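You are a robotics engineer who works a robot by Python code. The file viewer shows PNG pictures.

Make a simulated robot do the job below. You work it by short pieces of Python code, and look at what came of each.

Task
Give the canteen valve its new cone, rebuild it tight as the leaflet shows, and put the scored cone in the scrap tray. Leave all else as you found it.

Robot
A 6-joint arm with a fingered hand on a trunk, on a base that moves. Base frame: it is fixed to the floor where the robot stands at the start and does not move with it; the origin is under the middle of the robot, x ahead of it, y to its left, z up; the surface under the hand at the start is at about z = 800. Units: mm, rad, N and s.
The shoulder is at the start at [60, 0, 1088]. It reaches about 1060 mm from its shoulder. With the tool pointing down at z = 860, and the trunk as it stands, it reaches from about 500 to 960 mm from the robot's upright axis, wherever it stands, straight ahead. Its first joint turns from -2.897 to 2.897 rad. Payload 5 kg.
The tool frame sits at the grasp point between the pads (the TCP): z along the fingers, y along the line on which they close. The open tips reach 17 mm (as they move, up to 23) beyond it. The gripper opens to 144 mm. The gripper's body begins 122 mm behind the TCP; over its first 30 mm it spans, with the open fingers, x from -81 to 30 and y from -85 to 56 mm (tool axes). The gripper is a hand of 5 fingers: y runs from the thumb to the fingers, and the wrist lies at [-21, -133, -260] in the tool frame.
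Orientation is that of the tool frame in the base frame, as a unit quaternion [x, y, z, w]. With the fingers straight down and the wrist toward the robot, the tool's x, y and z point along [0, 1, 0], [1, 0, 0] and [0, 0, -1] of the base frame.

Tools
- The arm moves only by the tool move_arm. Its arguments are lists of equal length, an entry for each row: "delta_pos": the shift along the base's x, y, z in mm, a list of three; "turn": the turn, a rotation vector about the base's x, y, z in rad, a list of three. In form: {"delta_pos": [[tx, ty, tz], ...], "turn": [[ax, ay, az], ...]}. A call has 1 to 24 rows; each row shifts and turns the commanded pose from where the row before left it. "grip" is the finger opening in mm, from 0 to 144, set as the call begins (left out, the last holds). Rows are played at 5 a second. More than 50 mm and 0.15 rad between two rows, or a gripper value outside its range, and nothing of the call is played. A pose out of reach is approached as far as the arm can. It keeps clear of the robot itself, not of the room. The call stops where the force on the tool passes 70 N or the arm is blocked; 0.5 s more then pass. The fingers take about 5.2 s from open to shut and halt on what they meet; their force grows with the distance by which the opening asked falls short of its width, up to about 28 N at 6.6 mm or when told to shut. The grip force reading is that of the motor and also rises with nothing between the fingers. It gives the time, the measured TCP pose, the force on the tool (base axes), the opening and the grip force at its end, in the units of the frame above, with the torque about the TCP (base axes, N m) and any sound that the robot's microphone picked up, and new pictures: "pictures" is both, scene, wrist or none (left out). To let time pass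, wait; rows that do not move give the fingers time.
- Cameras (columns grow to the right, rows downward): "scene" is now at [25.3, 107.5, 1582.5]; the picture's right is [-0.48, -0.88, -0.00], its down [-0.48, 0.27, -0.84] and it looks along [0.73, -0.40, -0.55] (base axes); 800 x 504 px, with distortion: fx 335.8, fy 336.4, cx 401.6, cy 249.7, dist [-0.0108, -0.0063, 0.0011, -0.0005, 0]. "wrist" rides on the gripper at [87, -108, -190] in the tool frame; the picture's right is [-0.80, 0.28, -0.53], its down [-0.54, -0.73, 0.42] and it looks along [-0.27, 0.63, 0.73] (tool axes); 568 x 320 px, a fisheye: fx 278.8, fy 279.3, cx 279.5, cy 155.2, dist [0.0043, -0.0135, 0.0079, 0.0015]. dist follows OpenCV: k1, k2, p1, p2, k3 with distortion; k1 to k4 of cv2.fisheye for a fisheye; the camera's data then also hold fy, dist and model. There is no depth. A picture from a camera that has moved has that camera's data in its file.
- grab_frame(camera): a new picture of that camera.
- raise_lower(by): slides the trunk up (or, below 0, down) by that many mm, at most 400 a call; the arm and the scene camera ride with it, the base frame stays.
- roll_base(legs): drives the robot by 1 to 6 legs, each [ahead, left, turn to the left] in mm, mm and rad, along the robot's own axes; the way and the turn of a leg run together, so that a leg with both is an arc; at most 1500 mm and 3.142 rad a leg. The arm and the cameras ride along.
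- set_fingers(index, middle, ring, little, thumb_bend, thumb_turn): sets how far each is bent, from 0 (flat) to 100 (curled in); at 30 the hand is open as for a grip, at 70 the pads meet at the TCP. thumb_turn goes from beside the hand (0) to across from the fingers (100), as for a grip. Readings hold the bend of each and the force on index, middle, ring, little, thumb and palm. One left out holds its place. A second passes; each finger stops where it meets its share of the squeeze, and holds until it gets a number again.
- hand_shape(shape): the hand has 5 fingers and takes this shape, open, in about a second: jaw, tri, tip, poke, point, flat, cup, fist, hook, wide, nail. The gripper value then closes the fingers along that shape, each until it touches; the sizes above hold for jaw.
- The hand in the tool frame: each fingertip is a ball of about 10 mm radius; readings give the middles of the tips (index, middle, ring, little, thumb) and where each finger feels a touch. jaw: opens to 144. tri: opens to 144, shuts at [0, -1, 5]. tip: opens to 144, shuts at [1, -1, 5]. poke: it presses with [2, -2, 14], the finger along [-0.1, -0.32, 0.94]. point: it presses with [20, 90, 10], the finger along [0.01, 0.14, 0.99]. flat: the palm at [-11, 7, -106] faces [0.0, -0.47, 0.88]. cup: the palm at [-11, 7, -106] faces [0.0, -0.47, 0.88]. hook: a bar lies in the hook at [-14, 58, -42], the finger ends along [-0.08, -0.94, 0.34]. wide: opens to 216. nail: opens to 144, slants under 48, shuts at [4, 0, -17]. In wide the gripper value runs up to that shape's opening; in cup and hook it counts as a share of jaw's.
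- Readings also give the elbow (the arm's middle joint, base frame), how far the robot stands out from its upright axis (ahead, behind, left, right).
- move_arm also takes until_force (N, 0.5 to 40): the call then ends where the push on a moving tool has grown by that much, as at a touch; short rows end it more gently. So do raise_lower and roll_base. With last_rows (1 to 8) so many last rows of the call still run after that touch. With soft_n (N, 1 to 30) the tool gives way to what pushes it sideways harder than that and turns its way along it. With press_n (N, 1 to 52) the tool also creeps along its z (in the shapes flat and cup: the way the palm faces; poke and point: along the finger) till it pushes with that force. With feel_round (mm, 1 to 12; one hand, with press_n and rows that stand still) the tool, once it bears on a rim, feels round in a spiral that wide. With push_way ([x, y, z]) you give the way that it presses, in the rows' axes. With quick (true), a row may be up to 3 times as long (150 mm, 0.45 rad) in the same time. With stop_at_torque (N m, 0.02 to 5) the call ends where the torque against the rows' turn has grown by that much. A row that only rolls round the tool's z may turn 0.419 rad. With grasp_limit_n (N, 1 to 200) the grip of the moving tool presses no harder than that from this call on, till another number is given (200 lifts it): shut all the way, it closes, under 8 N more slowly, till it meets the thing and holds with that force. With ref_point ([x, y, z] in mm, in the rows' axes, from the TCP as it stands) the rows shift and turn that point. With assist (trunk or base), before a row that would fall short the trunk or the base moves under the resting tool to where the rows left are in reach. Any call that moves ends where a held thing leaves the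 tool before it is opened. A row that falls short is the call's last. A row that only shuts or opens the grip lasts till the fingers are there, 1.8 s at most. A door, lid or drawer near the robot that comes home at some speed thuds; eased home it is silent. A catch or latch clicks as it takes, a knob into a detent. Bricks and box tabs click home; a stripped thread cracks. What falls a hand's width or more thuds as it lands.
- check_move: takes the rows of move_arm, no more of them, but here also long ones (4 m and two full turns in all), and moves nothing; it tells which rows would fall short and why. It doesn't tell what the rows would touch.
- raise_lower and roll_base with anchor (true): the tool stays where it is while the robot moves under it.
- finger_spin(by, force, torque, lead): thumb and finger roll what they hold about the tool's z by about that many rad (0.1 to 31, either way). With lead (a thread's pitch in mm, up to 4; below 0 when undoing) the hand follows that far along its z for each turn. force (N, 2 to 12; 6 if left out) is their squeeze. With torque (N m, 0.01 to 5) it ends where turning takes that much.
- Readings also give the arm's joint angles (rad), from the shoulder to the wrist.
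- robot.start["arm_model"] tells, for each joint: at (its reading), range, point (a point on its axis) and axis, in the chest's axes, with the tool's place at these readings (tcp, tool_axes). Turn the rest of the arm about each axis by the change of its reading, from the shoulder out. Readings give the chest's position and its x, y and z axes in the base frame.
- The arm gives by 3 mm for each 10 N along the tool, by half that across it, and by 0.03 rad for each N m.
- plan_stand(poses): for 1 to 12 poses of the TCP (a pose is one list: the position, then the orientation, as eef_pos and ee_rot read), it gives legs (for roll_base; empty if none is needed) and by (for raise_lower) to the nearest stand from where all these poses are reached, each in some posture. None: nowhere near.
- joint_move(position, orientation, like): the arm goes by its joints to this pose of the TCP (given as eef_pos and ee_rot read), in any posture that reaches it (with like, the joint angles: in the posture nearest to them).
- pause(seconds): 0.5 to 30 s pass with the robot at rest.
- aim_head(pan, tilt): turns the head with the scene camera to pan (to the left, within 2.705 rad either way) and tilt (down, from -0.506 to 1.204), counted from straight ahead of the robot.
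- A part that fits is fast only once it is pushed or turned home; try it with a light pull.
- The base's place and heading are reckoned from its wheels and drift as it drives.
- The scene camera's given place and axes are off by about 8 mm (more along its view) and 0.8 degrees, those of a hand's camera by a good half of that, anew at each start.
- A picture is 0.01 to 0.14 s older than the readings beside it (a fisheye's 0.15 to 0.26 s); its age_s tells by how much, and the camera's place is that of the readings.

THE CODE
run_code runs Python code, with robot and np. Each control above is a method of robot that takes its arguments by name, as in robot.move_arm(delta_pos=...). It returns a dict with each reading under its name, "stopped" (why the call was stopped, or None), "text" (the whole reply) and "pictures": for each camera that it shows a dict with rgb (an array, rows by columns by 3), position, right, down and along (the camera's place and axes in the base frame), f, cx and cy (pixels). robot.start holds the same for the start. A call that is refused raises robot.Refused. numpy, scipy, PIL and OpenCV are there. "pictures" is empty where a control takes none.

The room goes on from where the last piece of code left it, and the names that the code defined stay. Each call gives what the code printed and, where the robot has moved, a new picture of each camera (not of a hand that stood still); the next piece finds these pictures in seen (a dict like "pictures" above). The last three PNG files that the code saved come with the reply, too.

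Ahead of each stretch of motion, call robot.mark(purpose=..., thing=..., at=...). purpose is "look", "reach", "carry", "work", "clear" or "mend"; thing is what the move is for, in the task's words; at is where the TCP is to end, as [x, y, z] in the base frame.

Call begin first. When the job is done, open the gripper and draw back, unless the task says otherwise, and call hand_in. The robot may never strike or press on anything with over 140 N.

Request:
begin()

```text
The code runs in /workdir/runs/start0.
clock: 0.0
eef_pos: [239.1, -429.9, 1085.7]
ee_rot: [0.707, 0.707, 0.0, 0.0]
contact_force: [0.7, -0.3, 0.2]
wrist_torque: [-0.02, -0.03, 0.02]
width: 143.8
gripper_force: 0.0
shape: jaw
bend: [30.0, 30.0, 30.0, 30.0, 30.0, 97.0]
finger forces: [0.0, 0.0, 0.1, 0.1, 0.0, 0.0]
fingertips: [[9.5, 81.6, 4.9], [-16.7, 81.5, 6.0], [-39.3, 83.0, 0.6], [-61.5, 79.8, -26.2], [0.3, -82.6, 2.3]]
joint angles: [1.47, 0.037, 0.0, 1.857, 0.25, 1.489, -2.122]
elbow: [68.1, -54.6, 1438.6]
trunk travel left (down, up): [-497.0, 93.0]
robot x, y, heading: [-1.4, -5.1, -0.001]
stands out: [347.0, 319.0, 319.0, 519.0]
chest position: [-0.5, -1.1, 1088.3]
chest axes: [[1.0, 0.0, 0.0001], [0.0, 1.0, 0.0007], [-0.0001, -0.0007, 1.0]]
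head pan, tilt: [-0.503, 0.581]
at 0 s; pictures: scene, wrist
```

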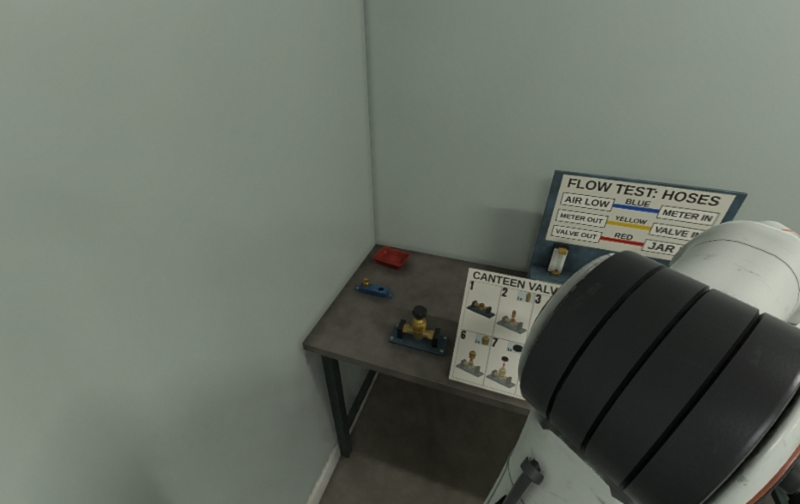

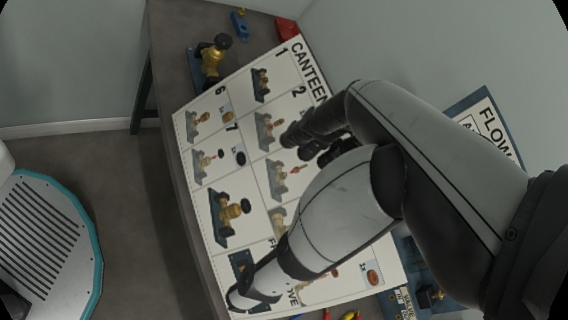

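```python
from PIL import Image
import cv2, json
s=robot.start
print(s.keys())
for k,p in s['pictures'].items():
    print(k,{a:(b if a!='rgb' else b.shape) for a,b in p.items()})
print(s['arm_model'])
def save(p,name,box=None,sc=2):
    im=Image.fromarray(p['rgb'] if isinstance(p,dict) else p)
    if box: im=im.crop(box)
    im=im.resize((int(im.width*sc),int(im.height*sc)),Image.LANCZOS)
    im.save(name)
save(s['pictures']['scene'],'a.png',(290,150,760,430),3)
save(s['pictures']['wrist'],'b.png',None,3)
```

```text
dict_keys(['stopped', 'text', 'clock', 'eef_pos', 'ee_rot', 'contact_force', 'wrist_torque', 'width', 'gripper_force', 'shape', 'bend', 'finger forces', 'fingertips', 'joint angles', 'elbow', 'trunk travel left (down, up)', 'robot x, y, heading', 'stands out', 'chest position', 'chest axes', 'head pan, tilt', 'pictures', 'arm_model'])
scene {'position': array([  25.3,  107.5, 1582.5]), 'right': array([-4.822e-01, -8.761e-01, -7.000e-04]), 'down': array([-0.4814,  0.2656, -0.8353]), 'along': array([ 0.7319, -0.4025, -0.5498]), 'f': 335.8, 'cx': 401.6, 'cy': 249.7, 'fy': 336.4, 'dist': array([-0.0108, -0.0063,  0.0011, -0.0005,  0.    ]), 'model': 'radial', 'age_s': 0.028, 'rgb': (504, 800, 3)}
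wrist {'position': array([ 129.1, -342.6, 1274.7]), 'right': array([ 0.2835, -0.7976,  0.5324]), 'down': array([-0.7256, -0.5414, -0.4246]), 'along': array([ 0.6269, -0.266 , -0.7323]), 'f': 278.8, 'cx': 279.5, 'cy': 155.2, 'fy': 279.3, 'dist': array([ 0.0043, -0.0135,  0.0079,  0.0015]), 'model': 'fisheye', 'age_s': 0.162, 'rgb': (320, 568, 3)}
{'at': [1.46869, 0.03613, 0.0, 1.85738, 0.24958, 1.48911, -2.12249], 'range': [[-2.86234, 2.86234], [-1.46608, 2.05949], [0.0, 0.0], [0.03491, 2.56563], [-2.86234, 2.86234], [-2.86234, 2.86234], [-3.00197, 3.00197]], 'point': [[60.1, 0.7, -171.4], [60.2, 0.8, 0.2], [60.6, -3.0, 106.3], [65.5, -50.6, 352.4], [79.4, -186.8, 347.9], [106.4, -450.1, 259.7], [148.5, -450.1, 203.7]], 'axis': [[-0.0001, -0.0007, -1.0], [0.9948, 0.1019, -0.0002], [0.0, 0.0, 0.0], [0.9948, 0.1019, -0.0002], [0.0966, -0.9437, -0.3164], [0.89, -0.4538, 0.0445], [0.6016, -0.0006, -0.7988]], 'slides': [False, False, False, False, False, False, False], 'tcp': [239.7, -429.0, -0.6], 'tool_axes': [[0.0, 1.0, -0.0007], [1.0, 0.0, -0.0002], [-0.0002, -0.0007, -1.0]]}
at 0 s; pictures: a.png, b.png
```

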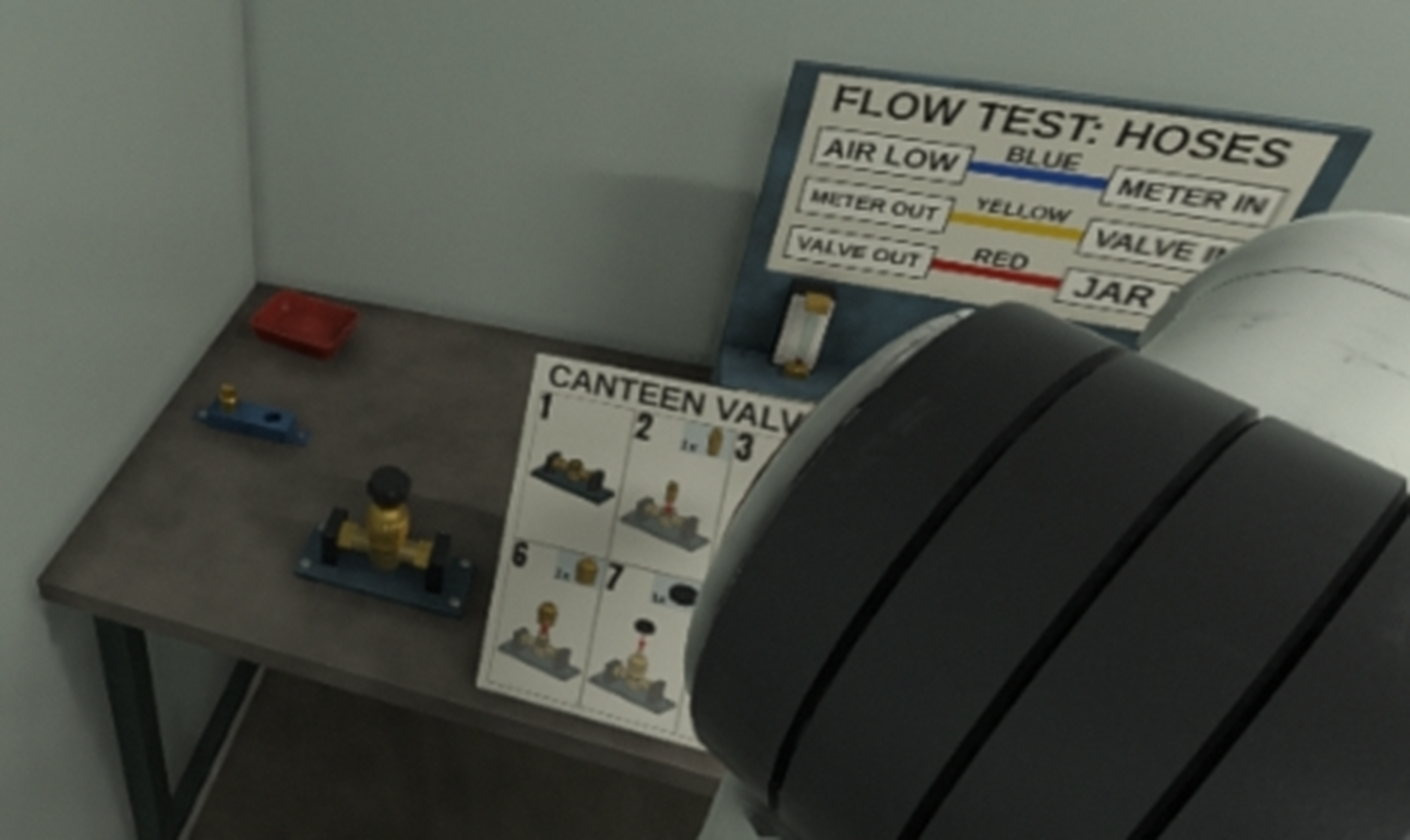

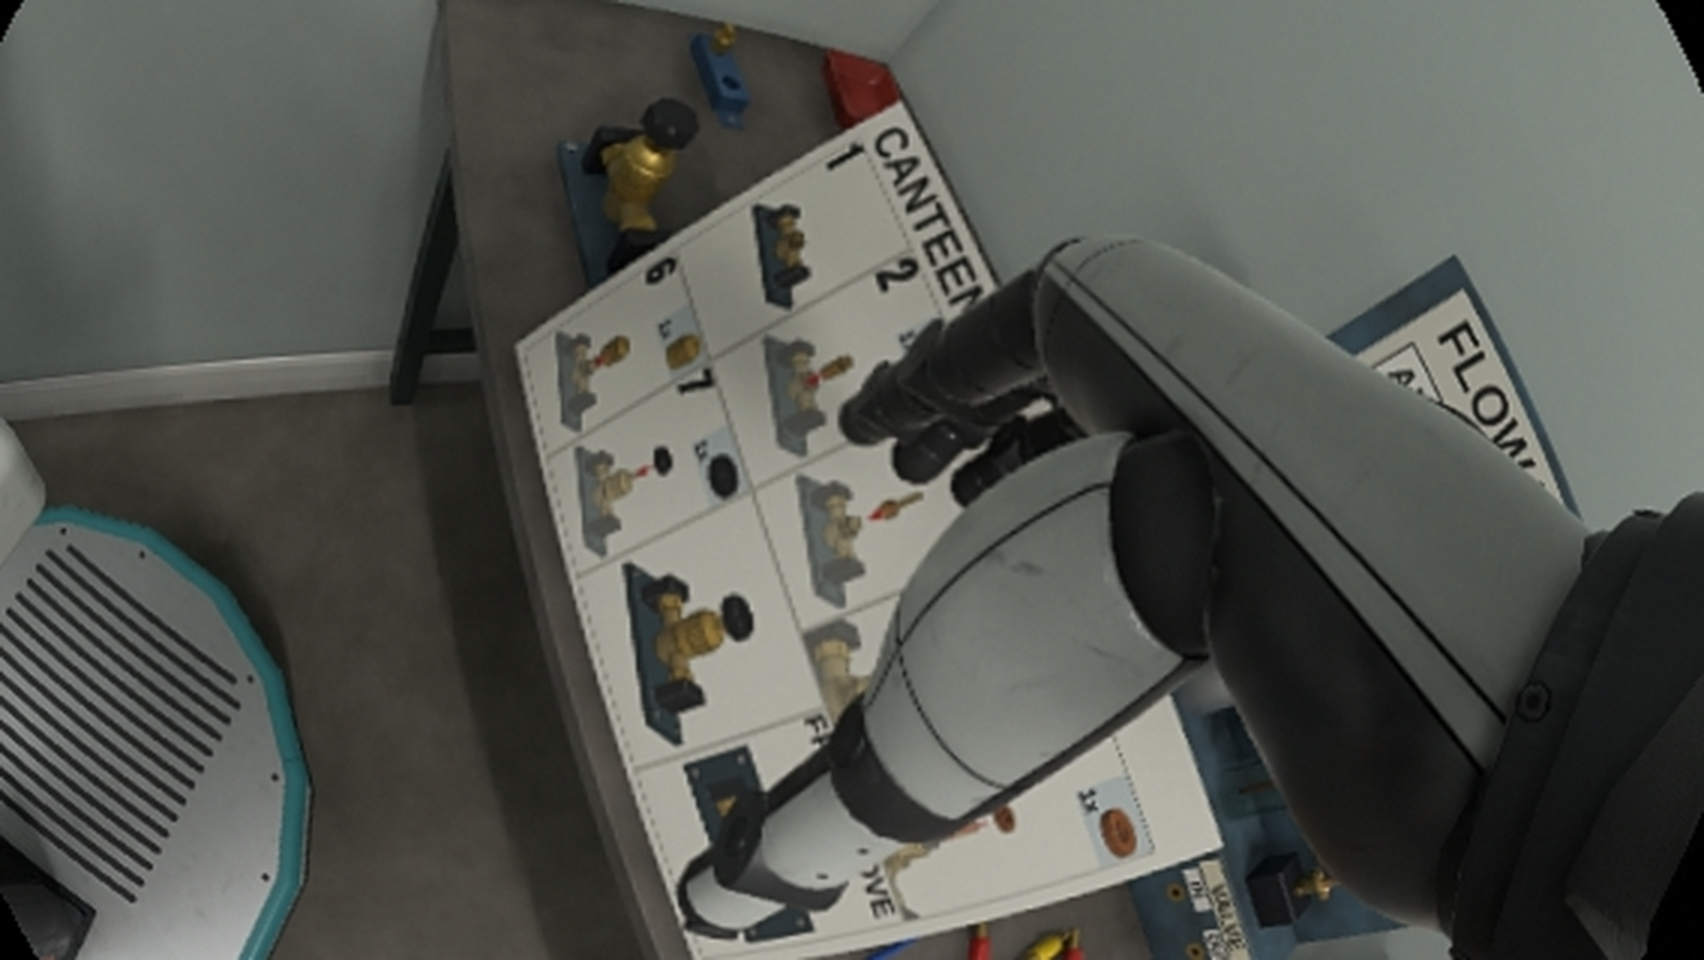

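```python
from scipy.spatial.transform import Rotation as Rot
def K(p): return np.array([[p['f'],0,p['cx']],[0,p.get('fy',p['f']),p['cy']],[0,0,1.]])
def Rc(p): return np.array([p['right'],p['down'],p['along']],float)
def ray(p,uv):
    uv=np.array(uv,float).reshape(-1,1,2)
    if p['model']=='fisheye': n=cv2.fisheye.undistortPoints(uv,K(p),np.array(p['dist'],float))
    else: n=cv2.undistortPoints(uv,K(p),np.array(p['dist'],float))
    n=n.reshape(-1,2); d=np.c_[n,np.ones(len(n))]@Rc(p)
    d/=np.linalg.norm(d,axis=1)[:,None]
    return d if len(d)>1 else d[0]
def proj(p,X):
    X=np.array(X,float).reshape(-1,3); c=(X-p['position'])@Rc(p).T
    if p['model']=='fisheye':
        r=np.hypot(c[:,0],c[:,1]); th=np.arctan2(r,c[:,2]); k=p['dist']
        td=th*(1+k[0]*th**2+k[1]*th**4+k[2]*th**6+k[3]*th**8)
        s_=td/np.maximum(r,1e-9)
        uv=np.c_[p['f']*c[:,0]*s_+p['cx'],p['fy']*c[:,1]*s_+p['cy']]
    else:
        x=c[:,0]/c[:,2]; y=c[:,1]/c[:,2]; k1,k2,p1,p2,k3=p['dist']; r2=x*x+y*y
        q=1+k1*r2+k2*r2**2+k3*r2**3
        uv=np.c_[p['f']*(x*q+2*p1*x*y+p2*(r2+2*x*x))+p['cx'],p['fy']*(y*q+p1*(r2+2*y*y)+2*p2*x*y)+p['cy']]
    return uv if len(uv)>1 else uv[0]
def onz(p,uv,z):
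    d=ray(p,uv); return p['position']+d*(z-p['position'][2])/d[2]
def tri(obs):
    A=np.zeros((3,3)); b=np.zeros(3)
    for p,uv in obs:
        d=ray(p,uv); M=np.eye(3)-np.outer(d,d); A+=M; b+=M@p['position']
    X=np.linalg.solve(A,b)
    return X,[np.round(proj(p,X)-uv,1) for p,uv in obs]
np.set_printoptions(precision=3,suppress=True)
S0=s['pictures']['scene']; W0=s['pictures']['wrist']
sa=lambda x,y:(290+x/3-0.33,150+y/3-.33)
wb=lambda x,y:(x/3-.33,y/3-.33)
for n,a,b in [('knob',sa(389,484),wb(671,122)),('cone',sa(227,392),wb(726,34)),('hole',sa(272,416),wb(731,84)),('leaf tl',sa(537,354),wb(901,101)),('leaf bl',sa(477,686),wb(516,348)),('corner',sa(260,283),wb(888,64)),('screw',sa(305,565),wb(571,148))]:
    print(n,tri([(S0,a),(W0,b)]))
for n,a in [('tbl fl',sa(40,580)),('tbl front',sa(700,768)),('tray',sa(305,330))]: print(n,onz(S0,a,800))
```

```text
knob (array([ 601.602, -265.539,  925.547]), [array([0. , 0.8]), array([ 0.9, -0.6])])
cone (array([ 885.998, -221.428,  848.582]), [array([-0.1,  1.5]), array([ 1.5, -0.9])])
hole (array([ 845.262, -258.844,  827.744]), [array([-0.1,  1.4]), array([ 1.4, -0.8])])
leaf tl (array([ 549.119, -376.127, 1068.401]), [array([-0.2,  1.1]), array([ 1.6, -0.7])])
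leaf bl (array([ 451.281, -268.326,  812.215]), [array([-0. , -0.3]), array([-0.3,  0.3])])
corner (array([1134.585, -378.262,  811.221]), [array([-0.3,  1.3]), array([ 1.3, -0.6])])
screw (array([ 640.774, -196.221,  817.649]), [array([0.1, 0.4]), array([ 0.4, -0.3])])
tbl fl [766.397  36.021 800.   ]
tbl front [ 302.883 -390.341  800.   ]
tray [1022.775 -393.512  800.   ]
at 0 s; pictures: none, as the robot has not moved
```

```python
robot.mark(purpose="look",thing="room beside the bench",at=[239,-430,1086])
r=robot.aim_head(pan=-1.75,tilt=0.6)
S1=r['pictures']['scene']
print(r['text'])
```

```text
clock: 1.8
eef_pos: [238.7, -429.8, 1085.7]
ee_rot: [0.707, 0.707, 0.001, -0.001]
contact_force: [0.6, 0.2, 0.7]
wrist_torque: [0.03, 0.0, 0.01]
width: 143.8
gripper_force: 0.0
shape: jaw
bend: [30.0, 30.0, 30.0, 30.0, 30.0, 97.0]
finger forces: [0.1, 0.0, 0.0, 0.1, 0.0, 0.0]
fingertips: [[9.5, 81.6, 4.9], [-16.7, 81.5, 6.0], [-39.3, 83.0, 0.6], [-61.5, 79.8, -26.2], [0.3, -82.6, 2.3]]
joint angles: [1.47, 0.037, 0.0, 1.857, 0.25, 1.491, -2.124]
elbow: [68.1, -54.6, 1438.6]
trunk travel left (down, up): [-497.0, 93.0]
robot x, y, heading: [-1.4, -5.1, -0.001]
stands out: [347.0, 319.0, 319.0, 519.0]
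chest position: [-0.6, -1.1, 1088.3]
chest axes: [[1.0, 0.0, 0.0002], [0.0, 1.0, 0.0007], [-0.0002, -0.0007, 1.0]]
head pan, tilt: [-1.749, 0.6]
at 2 s; pictures: scene, wrist
```

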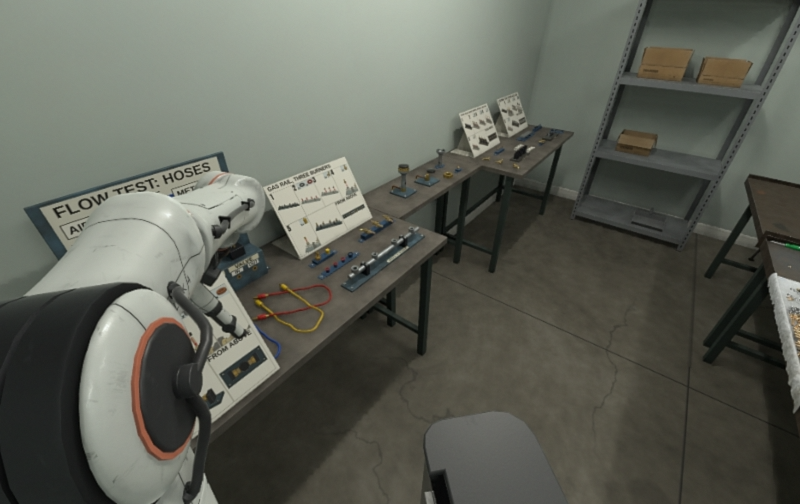

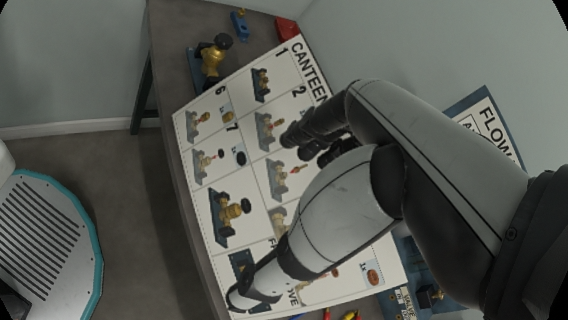

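```python
print(S1['position'])
print('wall foot',onz(S0,(335,462),0),onz(S0,(315,500),0))
th=-0.827
M=np.array([[np.sin(th),-(1-np.cos(th))],[1-np.cos(th),np.sin(th)]])/th
al=np.linalg.solve(M,[150,68]); print(al)
robot.mark(purpose="reach",thing="canteen valve (stand at the bench)",at=[-5,-398,1086])
r=robot.roll_base(legs=[[al[0],al[1],th]])
print(r['text'])
robot.mark(purpose="look",thing="leaflet and valve",at=list(r['eef_pos']))
r=robot.aim_head(pan=-0.15,tilt=0.8)
S2=r['pictures']['scene']; print(S2['position'])
```

```text
[ -77.5   59.1 1580.7]
wall foot [792.448  19.568   0.   ] [693.923 139.468   0.   ]
[113.234 126.104]
clock: 4.4
eef_pos: [-5.1, -398.4, 1085.4]
ee_rot: [0.932, 0.364, 0.002, 0.001]
contact_force: [-0.3, -0.2, -0.5]
wrist_torque: [0.05, 0.0, -0.02]
width: 143.8
gripper_force: 0.0
shape: jaw
bend: [30.0, 30.0, 30.0, 30.0, 30.0, 97.0]
finger forces: [0.0, 0.0, 0.0, 0.0, 0.1, 0.0]
fingertips: [[9.5, 81.6, 4.9], [-16.7, 81.5, 6.0], [-39.3, 83.0, 0.6], [-61.5, 79.8, -26.2], [0.3, -82.6, 2.3]]
joint angles: [1.47, 0.037, 0.0, 1.857, 0.25, 1.491, -2.124]
elbow: [157.1, -15.7, 1439.1]
trunk travel left (down, up): [-497.0, 93.0]
robot x, y, heading: [152.5, 67.1, -0.823]
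stands out: [347.0, 319.0, 319.0, 520.0]
chest position: [150.2, 67.6, 1087.6]
chest axes: [[0.6781, -0.7349, 0.0], [0.7349, 0.6781, 0.001], [-0.0008, -0.0007, 1.0]]
head pan, tilt: [-1.749, 0.6]
[ 272.9  145.2 1562.3]
at 6 s; pictures: scene, wrist
```

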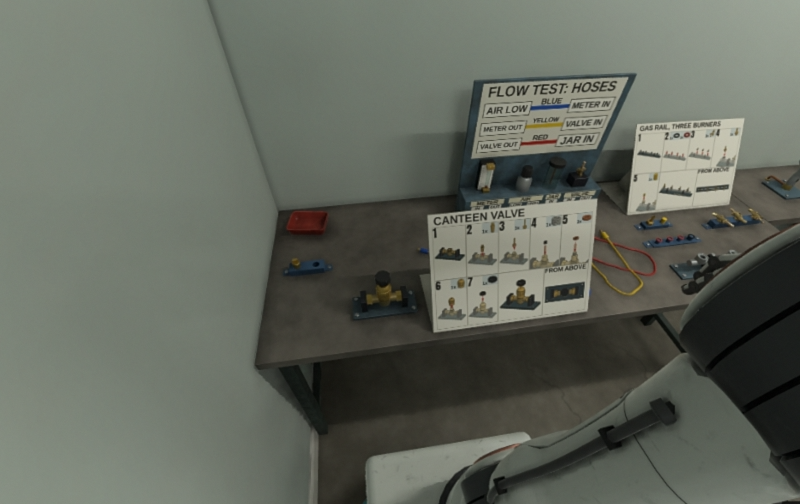

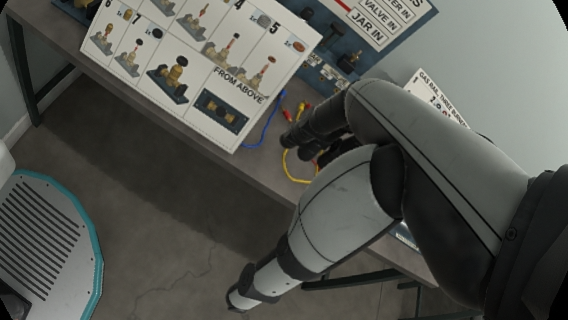

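```python
def grab(cam,n=4):
    ps=[robot.grab_frame(camera=cam)['pictures'][cam] for _ in range(n)]
    p=dict(ps[-1]); p['rgb']=np.mean([q['rgb'].astype(float) for q in ps],0).round().astype(np.uint8); return p
S2=grab('scene'); W2=grab('wrist')
save(S2,'a.png',(415,190,610,340),7)
save(S2,'b.png',(265,195,440,335),7)
save(W2,'c.png',(70,0,340,165),5)
```

```text
at 6 s; pictures: a.png, b.png, c.png
```

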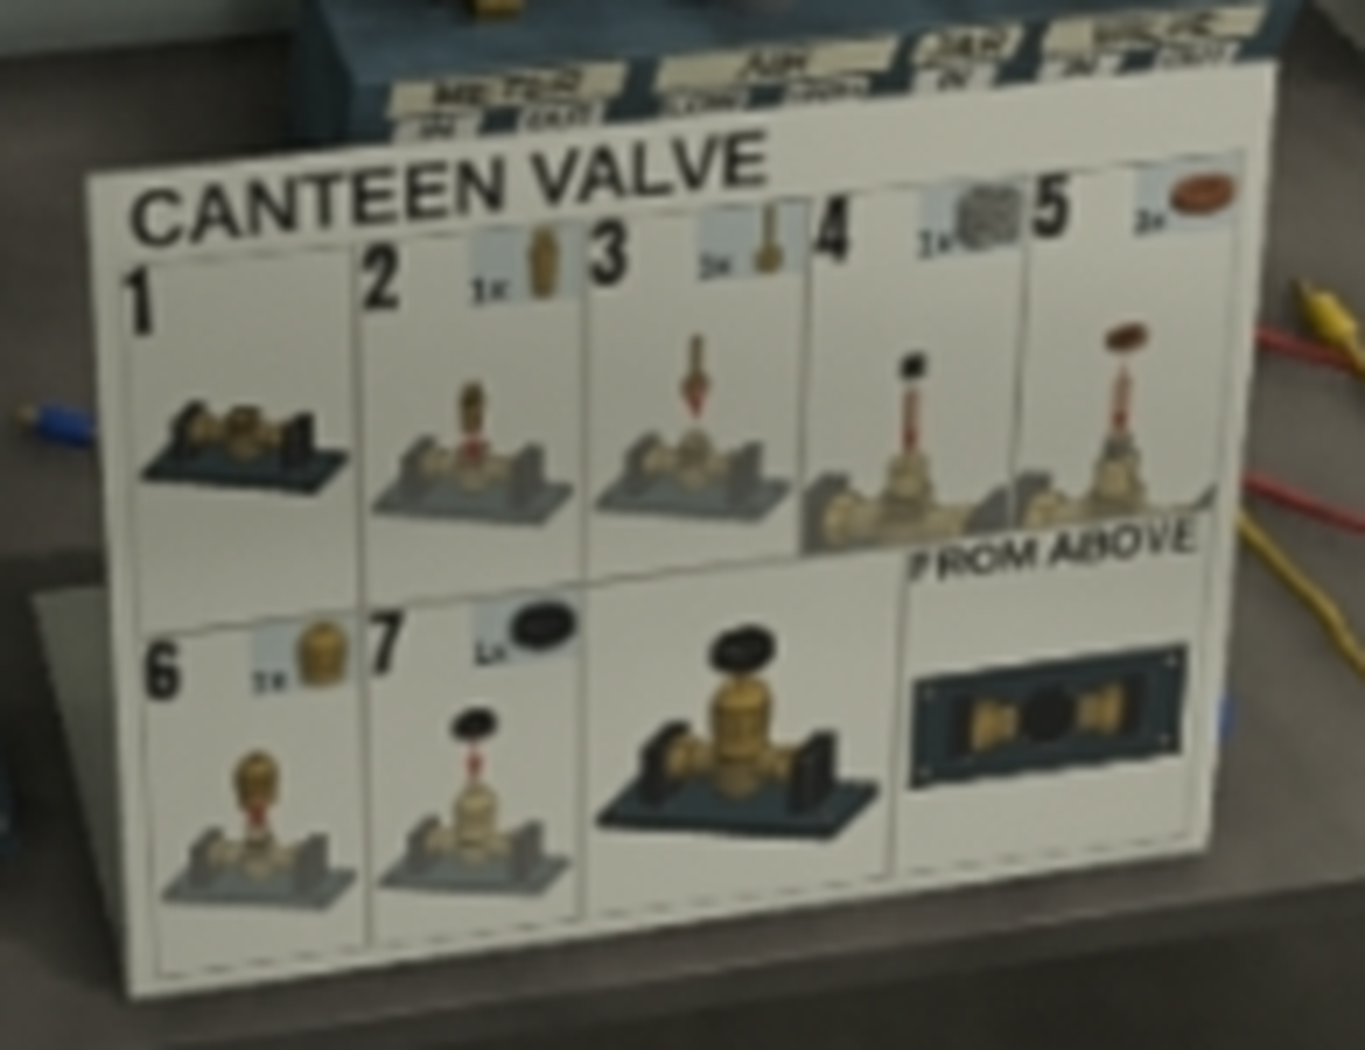

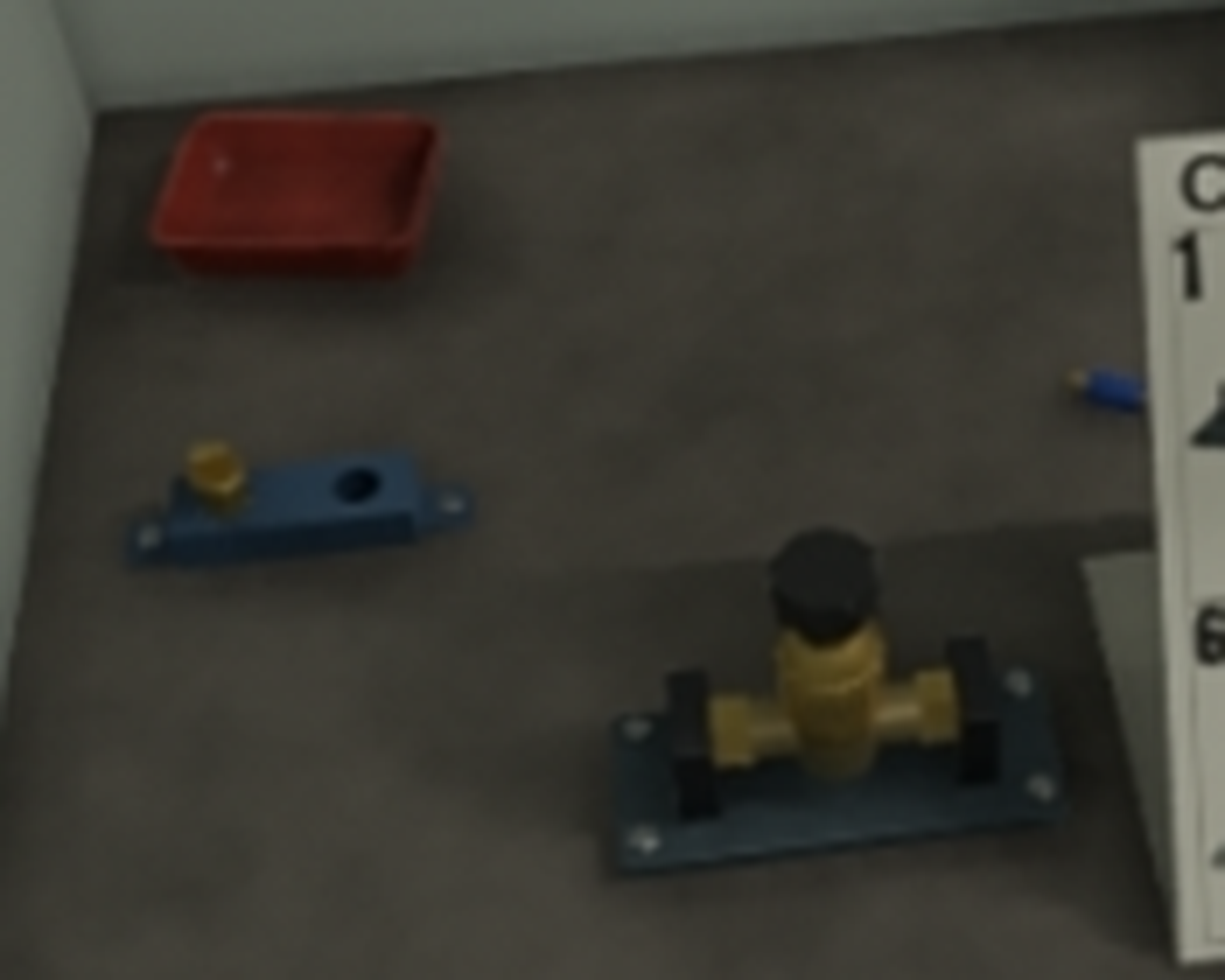

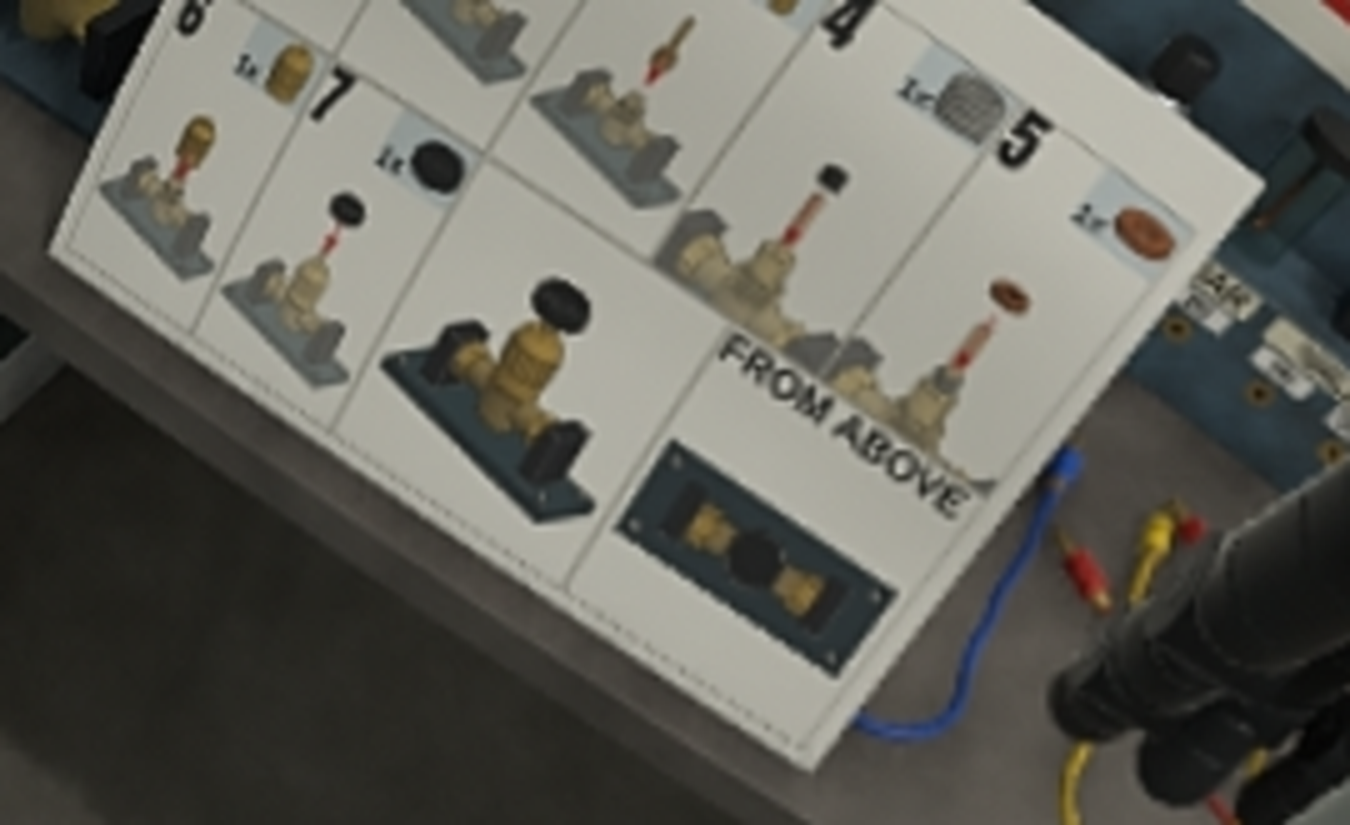

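```python
b2=lambda x,y:(265+x/7-0.43,195+y/7-.43)
a2=lambda x,y:(415+x/7-0.43,190+y/7-.43)
c2=lambda x,y:(70+x/5-0.4,y/5-.4)
TH=-0.827
V=np.array([np.cos(TH),np.sin(TH),0]); U=np.array([-np.sin(TH),np.cos(TH),0]); Z=np.array([0,0,1.])
uvz=lambda X:np.array([np.dot(X,U),np.dot(X,V),X[2]])
B=lambda u,v,z:u*U+v*V+z*Z
for n,o in [('knob',[(S0,sa(389,484)),(W0,wb(671,122)),(S2,b2(823,578))]),
 ('cone',[(S0,sa(227,392)),(W0,wb(726,34)),(S2,b2(214,465))]),
 ('hole',[(S0,sa(272,416)),(W0,wb(731,84)),(S2,b2(357,485))]),
 ('leaf tl',[(S0,sa(537,354)),(W0,wb(901,101)),(S2,a2(87,175))]),
 ('leaf bl',[(S0,sa(477,686)),(W0,wb(516,348)),(S2,a2(130,998)),(W2,c2(48,250))]),
 ('leaf tr',[(W0,wb(1221,848)),(S2,a2(1277,62)),(W2,c2(1265,183))]),
 ('leaf br',[(S2,a2(1207,850)),(W2,c2(812,773))]),
 ('corner',[(S0,sa(260,283)),(W0,wb(888,64)),(S2,b2(95,110))]),
 ('screw',[(S0,sa(305,565)),(W0,wb(571,148)),(S2,b2(645,840))])]:
    X,e=tri(o); print(n,X,uvz(X),e)
for n,a,z in [('tbl fl',(256,365),800),('tbl front',(680,303),800),('corner',b2(95,110),800),('tray bl',b2(185,277),800),('tray br',b2(405,277),800),('tray rim',b2(153,240),825),('tray rim',b2(415,243),825),('tray rim',b2(440,120),825),('tray rim',b2(203,115),825),
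  ('plate fl',b2(620,872),800),('plate fr',b2(1062,822),800),('s1',b2(645,840),810),('s2',b2(1041,787),810),('s3',b2(1018,683),810),('s4',b2(636,727),810),('h1',b2(148,538),803),('h2',b2(451,503),803),('blue plug',b2(1070,380),805)]: print(n,uvz(onz(S2,a,z)))
```

```text
knob [ 607.364 -265.906  921.649] [266.92  606.919 921.649] [array([-1. ,  0.5]), array([ 1.4, -0.3]), array([0.9, 0.3])]
cone [ 890.94  -221.519  846.137] [505.659 766.26  846.137] [array([-0.6,  1.3]), array([ 1.8, -0.8]), array([0.5, 0.3])]
hole [ 851.552 -259.102  824.041] [451.226 767.248 824.041] [array([-0.8,  1.2]), array([ 1.7, -0.7]), array([0.7, 0.2])]
leaf tl [ 555.498 -378.223 1065.776] [ 152.703  654.456 1065.776] [array([-1.2,  0.4]), array([ 2.5, -0.3]), array([0.9, 1. ])]
leaf bl [ 455.171 -268.774  808.615] [152.979 505.982 808.615] [array([-0.9, -0.6]), array([0.5, 0.1]), array([ 0.8, -0.7]), array([-0.9,  1.3])]
leaf tr [ 248.428 -645.387 1071.349] [-254.163  643.15  1071.349] [array([3.3, 1. ]), array([-1.3,  2.3]), array([ 0.4, -0.9])]
leaf br [ 150.214 -540.507  822.573] [-255.427  499.468  822.573] [array([-0. , -0.9]), array([-0.8,  0.8])]
corner [1155.807 -381.431  802.063] [ 592.301 1063.278  802.063] [array([-1.6,  0.6]), array([ 1.9, -0.3]), array([1.4, 0.9])]
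screw [ 644.759 -195.944  814.368] [341.81  580.754 814.368] [array([-0.6,  0.3]), array([ 0.7, -0.2]), array([0.6, 0.1])]
tbl fl [589.503 484.961 800.   ]
tbl front [-542.996  494.604  800.   ]
corner [ 598.822 1071.782  800.   ]
tray bl [543.045 937.227 800.   ]
tray br [439.672 921.602 800.   ]
tray rim [551.881 937.054 825.   ]
tray rim [430.821 916.637 825.   ]
tray rim [ 419.805 1005.616  825.   ]
tray rim [ 535.679 1027.125  825.   ]
plate fl [354.422 578.13  800.   ]
plate fr [185.751 575.375 800.   ]
s1 [343.727 584.191 810.   ]
s2 [192.389 585.617 810.   ]
s3 [192.976 635.66  810.   ]
s4 [344.347 636.726 810.   ]
h1 [544.65  770.813 803.   ]
h2 [417.313 771.651 803.   ]
blue plug [141.231 802.925 805.   ]
at 6 s; pictures: none, as the robot has not moved
```

```python
def Rt(psi,tilt=0.0,roll=0.0):
    a=TH+psi
    R=np.array([[-np.sin(a),np.cos(a),0],[np.cos(a),np.sin(a),0],[0,0,-1.]]).T
    # tilt>0: fingers point outward (toward tool +y)
    return R@Rot.from_rotvec([-tilt,0,0]).as_matrix()@Rot.from_rotvec([0,roll,0]).as_matrix()
last=r
def pose(r=None):
    r=r or last
    return np.array(r['eef_pos'],float),Rot.from_quat(r['ee_rot']).as_matrix()
P_,R_=pose()
camT=R_.T@(W2['position']-P_); camR=Rc(W2)@R_
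print(camT,camR)
def wcam(P,R):
    p={k:W2[k] for k in ('f','fy','cx','cy','dist','model')}
    p['position']=P+R@camT; A=camR@R.T
    p['right'],p['down'],p['along']=A; return p
def leaf(a,b): return B(153-408*a,650-147*b,1068-260*b)
pts={'2':leaf(.37,.17),'3':leaf(.56,.17),'4':leaf(.75,.17),'5':leaf(.94,.17),'6':leaf(.18,.6),'7':leaf(.37,.6),'1':leaf(.1,.35),'fin':leaf(.55,.8)}
for (u,v,z,psi) in [(-200,420,1020,0),(-150,430,1020,0),(-100,440,1000,0),(0,450,1000,0),(-100,440,1000,-0.4),(-150,470,1050,0),(-50,480,1050,0)]:
    p=wcam(B(u,v,z),Rt(psi))
    print((u,v,z,psi),{k:(tuple(np.round(proj(p,X)).astype(int).tolist()),int(np.linalg.norm(X-p['position']))) for k,X in pts.items()})
```

```text
[  86.857 -106.992 -189.816] [[-0.796  0.285 -0.534]
 [-0.543 -0.726  0.422]
 [-0.267  0.626  0.733]]
(-200, 420, 1020, 0) {'2': ((199, -11), 381), '3': ((247, 21), 365), '4': ((296, 57), 365), '5': ((341, 93), 381), '6': ((109, 43), 433), '7': ((149, 70), 404), '1': ((118, -13), 431), 'fin': ((171, 132), 415)}
(-150, 430, 1020, 0) {'2': ((227, 12), 360), '3': ((277, 47), 354), '4': ((325, 84), 365), '5': ((367, 119), 392), '6': ((130, 64), 407), '7': ((173, 93), 387), '1': ((138, 5), 401), 'fin': ((196, 155), 407)}
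(-100, 440, 1000, 0) {'2': ((264, 26), 336), '3': ((316, 65), 341), '4': ((362, 104), 363), '5': ((400, 138), 400), '6': ((156, 77), 371), '7': ((205, 110), 360), '1': ((166, 14), 362), 'fin': ((227, 174), 389)}
(0, 450, 1000, 0) {'2': ((329, 81), 338), '3': ((374, 119), 365), '4': ((410, 152), 405), '5': ((438, 180), 455), '6': ((216, 125), 353), '7': ((265, 159), 363), '1': ((227, 61), 333), 'fin': ((282, 215), 411)}
(-100, 440, 1000, -0.4) {'2': ((197, 12), 300), '3': ((263, 38), 315), '4': ((318, 63), 347), '5': ((362, 86), 391), '6': ((96, 102), 339), '7': ((158, 118), 335), '1': ((84, 32), 321), 'fin': ((201, 171), 376)}
(-150, 470, 1050, 0) {'2': ((202, 42), 345), '3': ((254, 78), 339), '4': ((304, 115), 351), '5': ((348, 149), 378), '6': ((110, 94), 409), '7': ((153, 124), 388), '1': ((115, 35), 394), 'fin': ((178, 184), 415)}
(-50, 480, 1050, 0) {'2': ((266, 94), 333), '3': ((316, 131), 350), '4': ((359, 164), 382), '5': ((394, 191), 426), '6': ((162, 139), 380), '7': ((210, 170), 379), '1': ((168, 78), 354), 'fin': ((232, 224), 425)}
at 6 s; pictures: none, as the robot has not moved
```

```python
def rows_to(wps,P0=None,R0=None,step=45,ast=0.14):
    if P0 is None: P0,R0=pose()
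    dp=[];tr=[]
    for w in wps:
        P1=np.array(w[0],float); R1=w[1] if w[1] is not None else R0
        st=w[2] if len(w)>2 else step
        rv=Rot.from_matrix(R1@R0.T).as_rotvec(); d=P1-P0
        n=max(1,int(np.ceil(np.linalg.norm(d)/st)),int(np.ceil(np.linalg.norm(rv)/ast)))
        dp+=[(d/n).tolist()]*n; tr+=[(rv/n).tolist()]*n
        P0,R0=P1,R1
    return dp,tr
def show(r):
    P,R=pose(r)
    psi=np.arctan2(R[1,1],R[0,1])-TH
    print('t',r['clock'],'uvz',np.round(uvz(P),1),'psi %.3f'%psi,'zax',np.round(uvz(R[:,2]),3),'F',np.round(uvz(np.array(r['contact_force'])),1),'T',np.round(uvz(np.array(r['wrist_torque'])),2),'w',r['width'],'gf',r['gripper_force'],'ff',r['finger forces'],'stop:',r['stopped'])
    ex=[l for l in r['text'].split('\n') if l.split(':')[0] not in s.keys()]
    if ex: print('   ',ex)
def go(wps,hold=0,step=45,ast=0.14,**kw):
    global last
    dp,tr=rows_to(wps,step=step,ast=ast)
    dp+=[[0,0,0]]*hold; tr+=[[0,0,0]]*hold
    for i in range(0,len(dp),24):
        last=robot.move_arm(delta_pos=dp[i:i+24],turn=tr[i:i+24],**kw)
        if last['stopped']: break
    show(last); return last
def chk(wps):
    dp,tr=rows_to(wps,step=400,ast=1.0)
    print(robot.check_move(delta_pos=dp,turn=tr)['text'])
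def mark(p,t,X): robot.mark(purpose=p,thing=t,at=[float(x) for x in X])
w=[(B(-165,460,1025),Rt(-0.15))]
chk(w+[(B(250,470,1025),Rt(0)),(B(268,609,1000),Rt(0)),(B(268,609,850),Rt(0))])
mark('look','leaflet',w[0][0])
go(w)
W3=grab('wrist')
save(W3,'a.png',(60,0,400,260),4)
```

```text
would fall short: row 2, 3, 4, 5 (row 2: the arm would meet the robot's body; short by 51.0 mm and 0.017 rad; another posture of the arm reaches the last pose; with assist the robot looks for a place from which the rows are in reach)
fingertips at the last pose, as now bent (base frame): [[673.0, -320.0, 846.0], [655.0, -338.0, 845.0], [639.0, -354.0, 851.0], [621.0, -367.0, 877.0], [555.0, -206.0, 848.0]]
t 7.9 uvz [-164.3  459.3 1024.5] psi -0.149 zax [ 0.001 -0.006 -1.   ] F [-0.5 -0.8 -0.4] T [-0.01 -0.01  0.05] w 143.9 gf 0.1 ff [0.1, 0.0, 0.0, 0.0, 0.0, 0.1] stop: None
    ["joints allow a turn about the tool's z of: [0.349, -1.396]"]
at 8 s; pictures: scene, wrist, a.png
```

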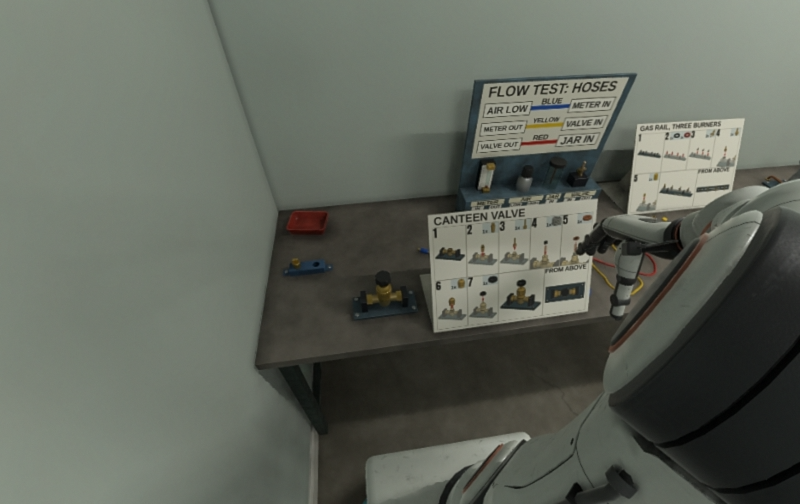

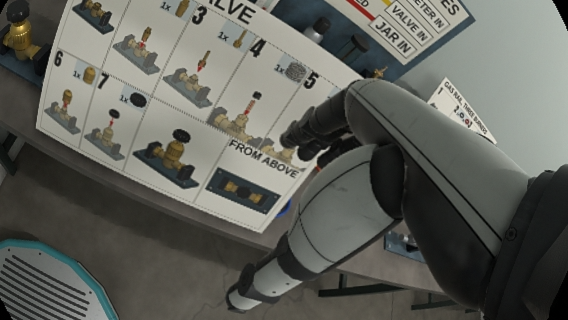

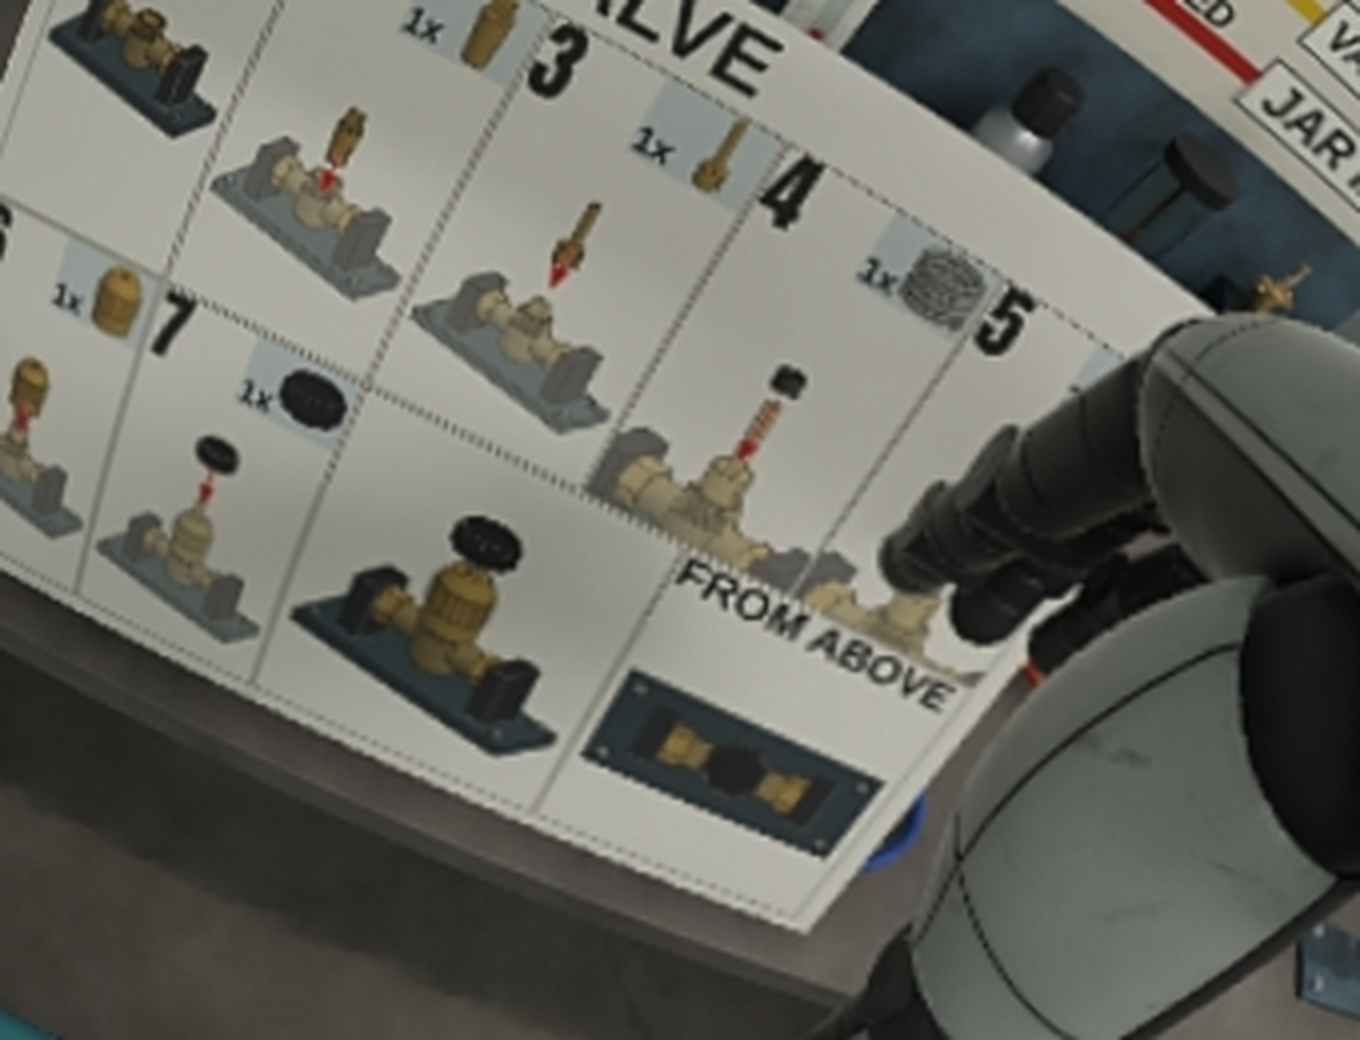

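```python
def view(p,X,half=40,n=800,up=Z,gain=1.0,gamma=1.0):
    """virtual upright camera at p's place looking at X; half = half width in mm at X"""
    X=np.array(X,float); d=X-p['position']; d/=np.linalg.norm(d)
    rt=np.cross(d,up); rt/=np.linalg.norm(rt); dn=np.cross(d,rt)
    g=(np.arange(n)-(n-1)/2)/(n/2)*half
    Pn=X+g[None,:,None]*rt+g[:,None,None]*dn
    uv=proj(p,Pn.reshape(-1,3)).reshape(n,n,2).astype(np.float32)
    im=cv2.remap(p['rgb'],uv[...,0],uv[...,1],cv2.INTER_LANCZOS4)
    im=(255*np.clip(gain*(im/255.),0,1)**gamma).astype(np.uint8)
    def back(x,y): return proj(p,X+(x-(n-1)/2)/(n/2)*half*rt+(y-(n-1)/2)/(n/2)*half*dn)
    def fwd(Y):
        Y=np.array(Y,float).reshape(-1,3)-p['position']; L=np.linalg.norm(X-p['position'])
        k=L/(Y@d); o=np.c_[(Y@rt)*k,(Y@dn)*k]/half*(n/2)+(n-1)/2
        return o
    return im,back,fwd
ims=[]
for uv in [(92,12),(146,38),(182,8),(203,62),(240,40),(252,110),(296,72),(89,75),(138,100),(67,100),(112,125),(178,150)]:
    X=W3['position']+ray(W3,uv)*370
    ims.append(view(W3,X,35,400,up=B(0,147,260),gamma=0.75)[0])
Image.fromarray(np.vstack([np.hstack(ims[i:i+4]) for i in (0,4,8)])).save('a.png')
Image.fromarray(view(W3,B(268,609,870),80,900,gamma=0.7)[0]).save('b.png')
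Image.fromarray(view(W0,B(268,609,870),80,900,gamma=0.7)[0]).save('c.png')
print(last['joint angles'])
```

```text
[0.986, -0.094, 0.0, 2.149, 0.473, 0.878, -1.511]
at 8 s; pictures: a.png, b.png, c.png
```

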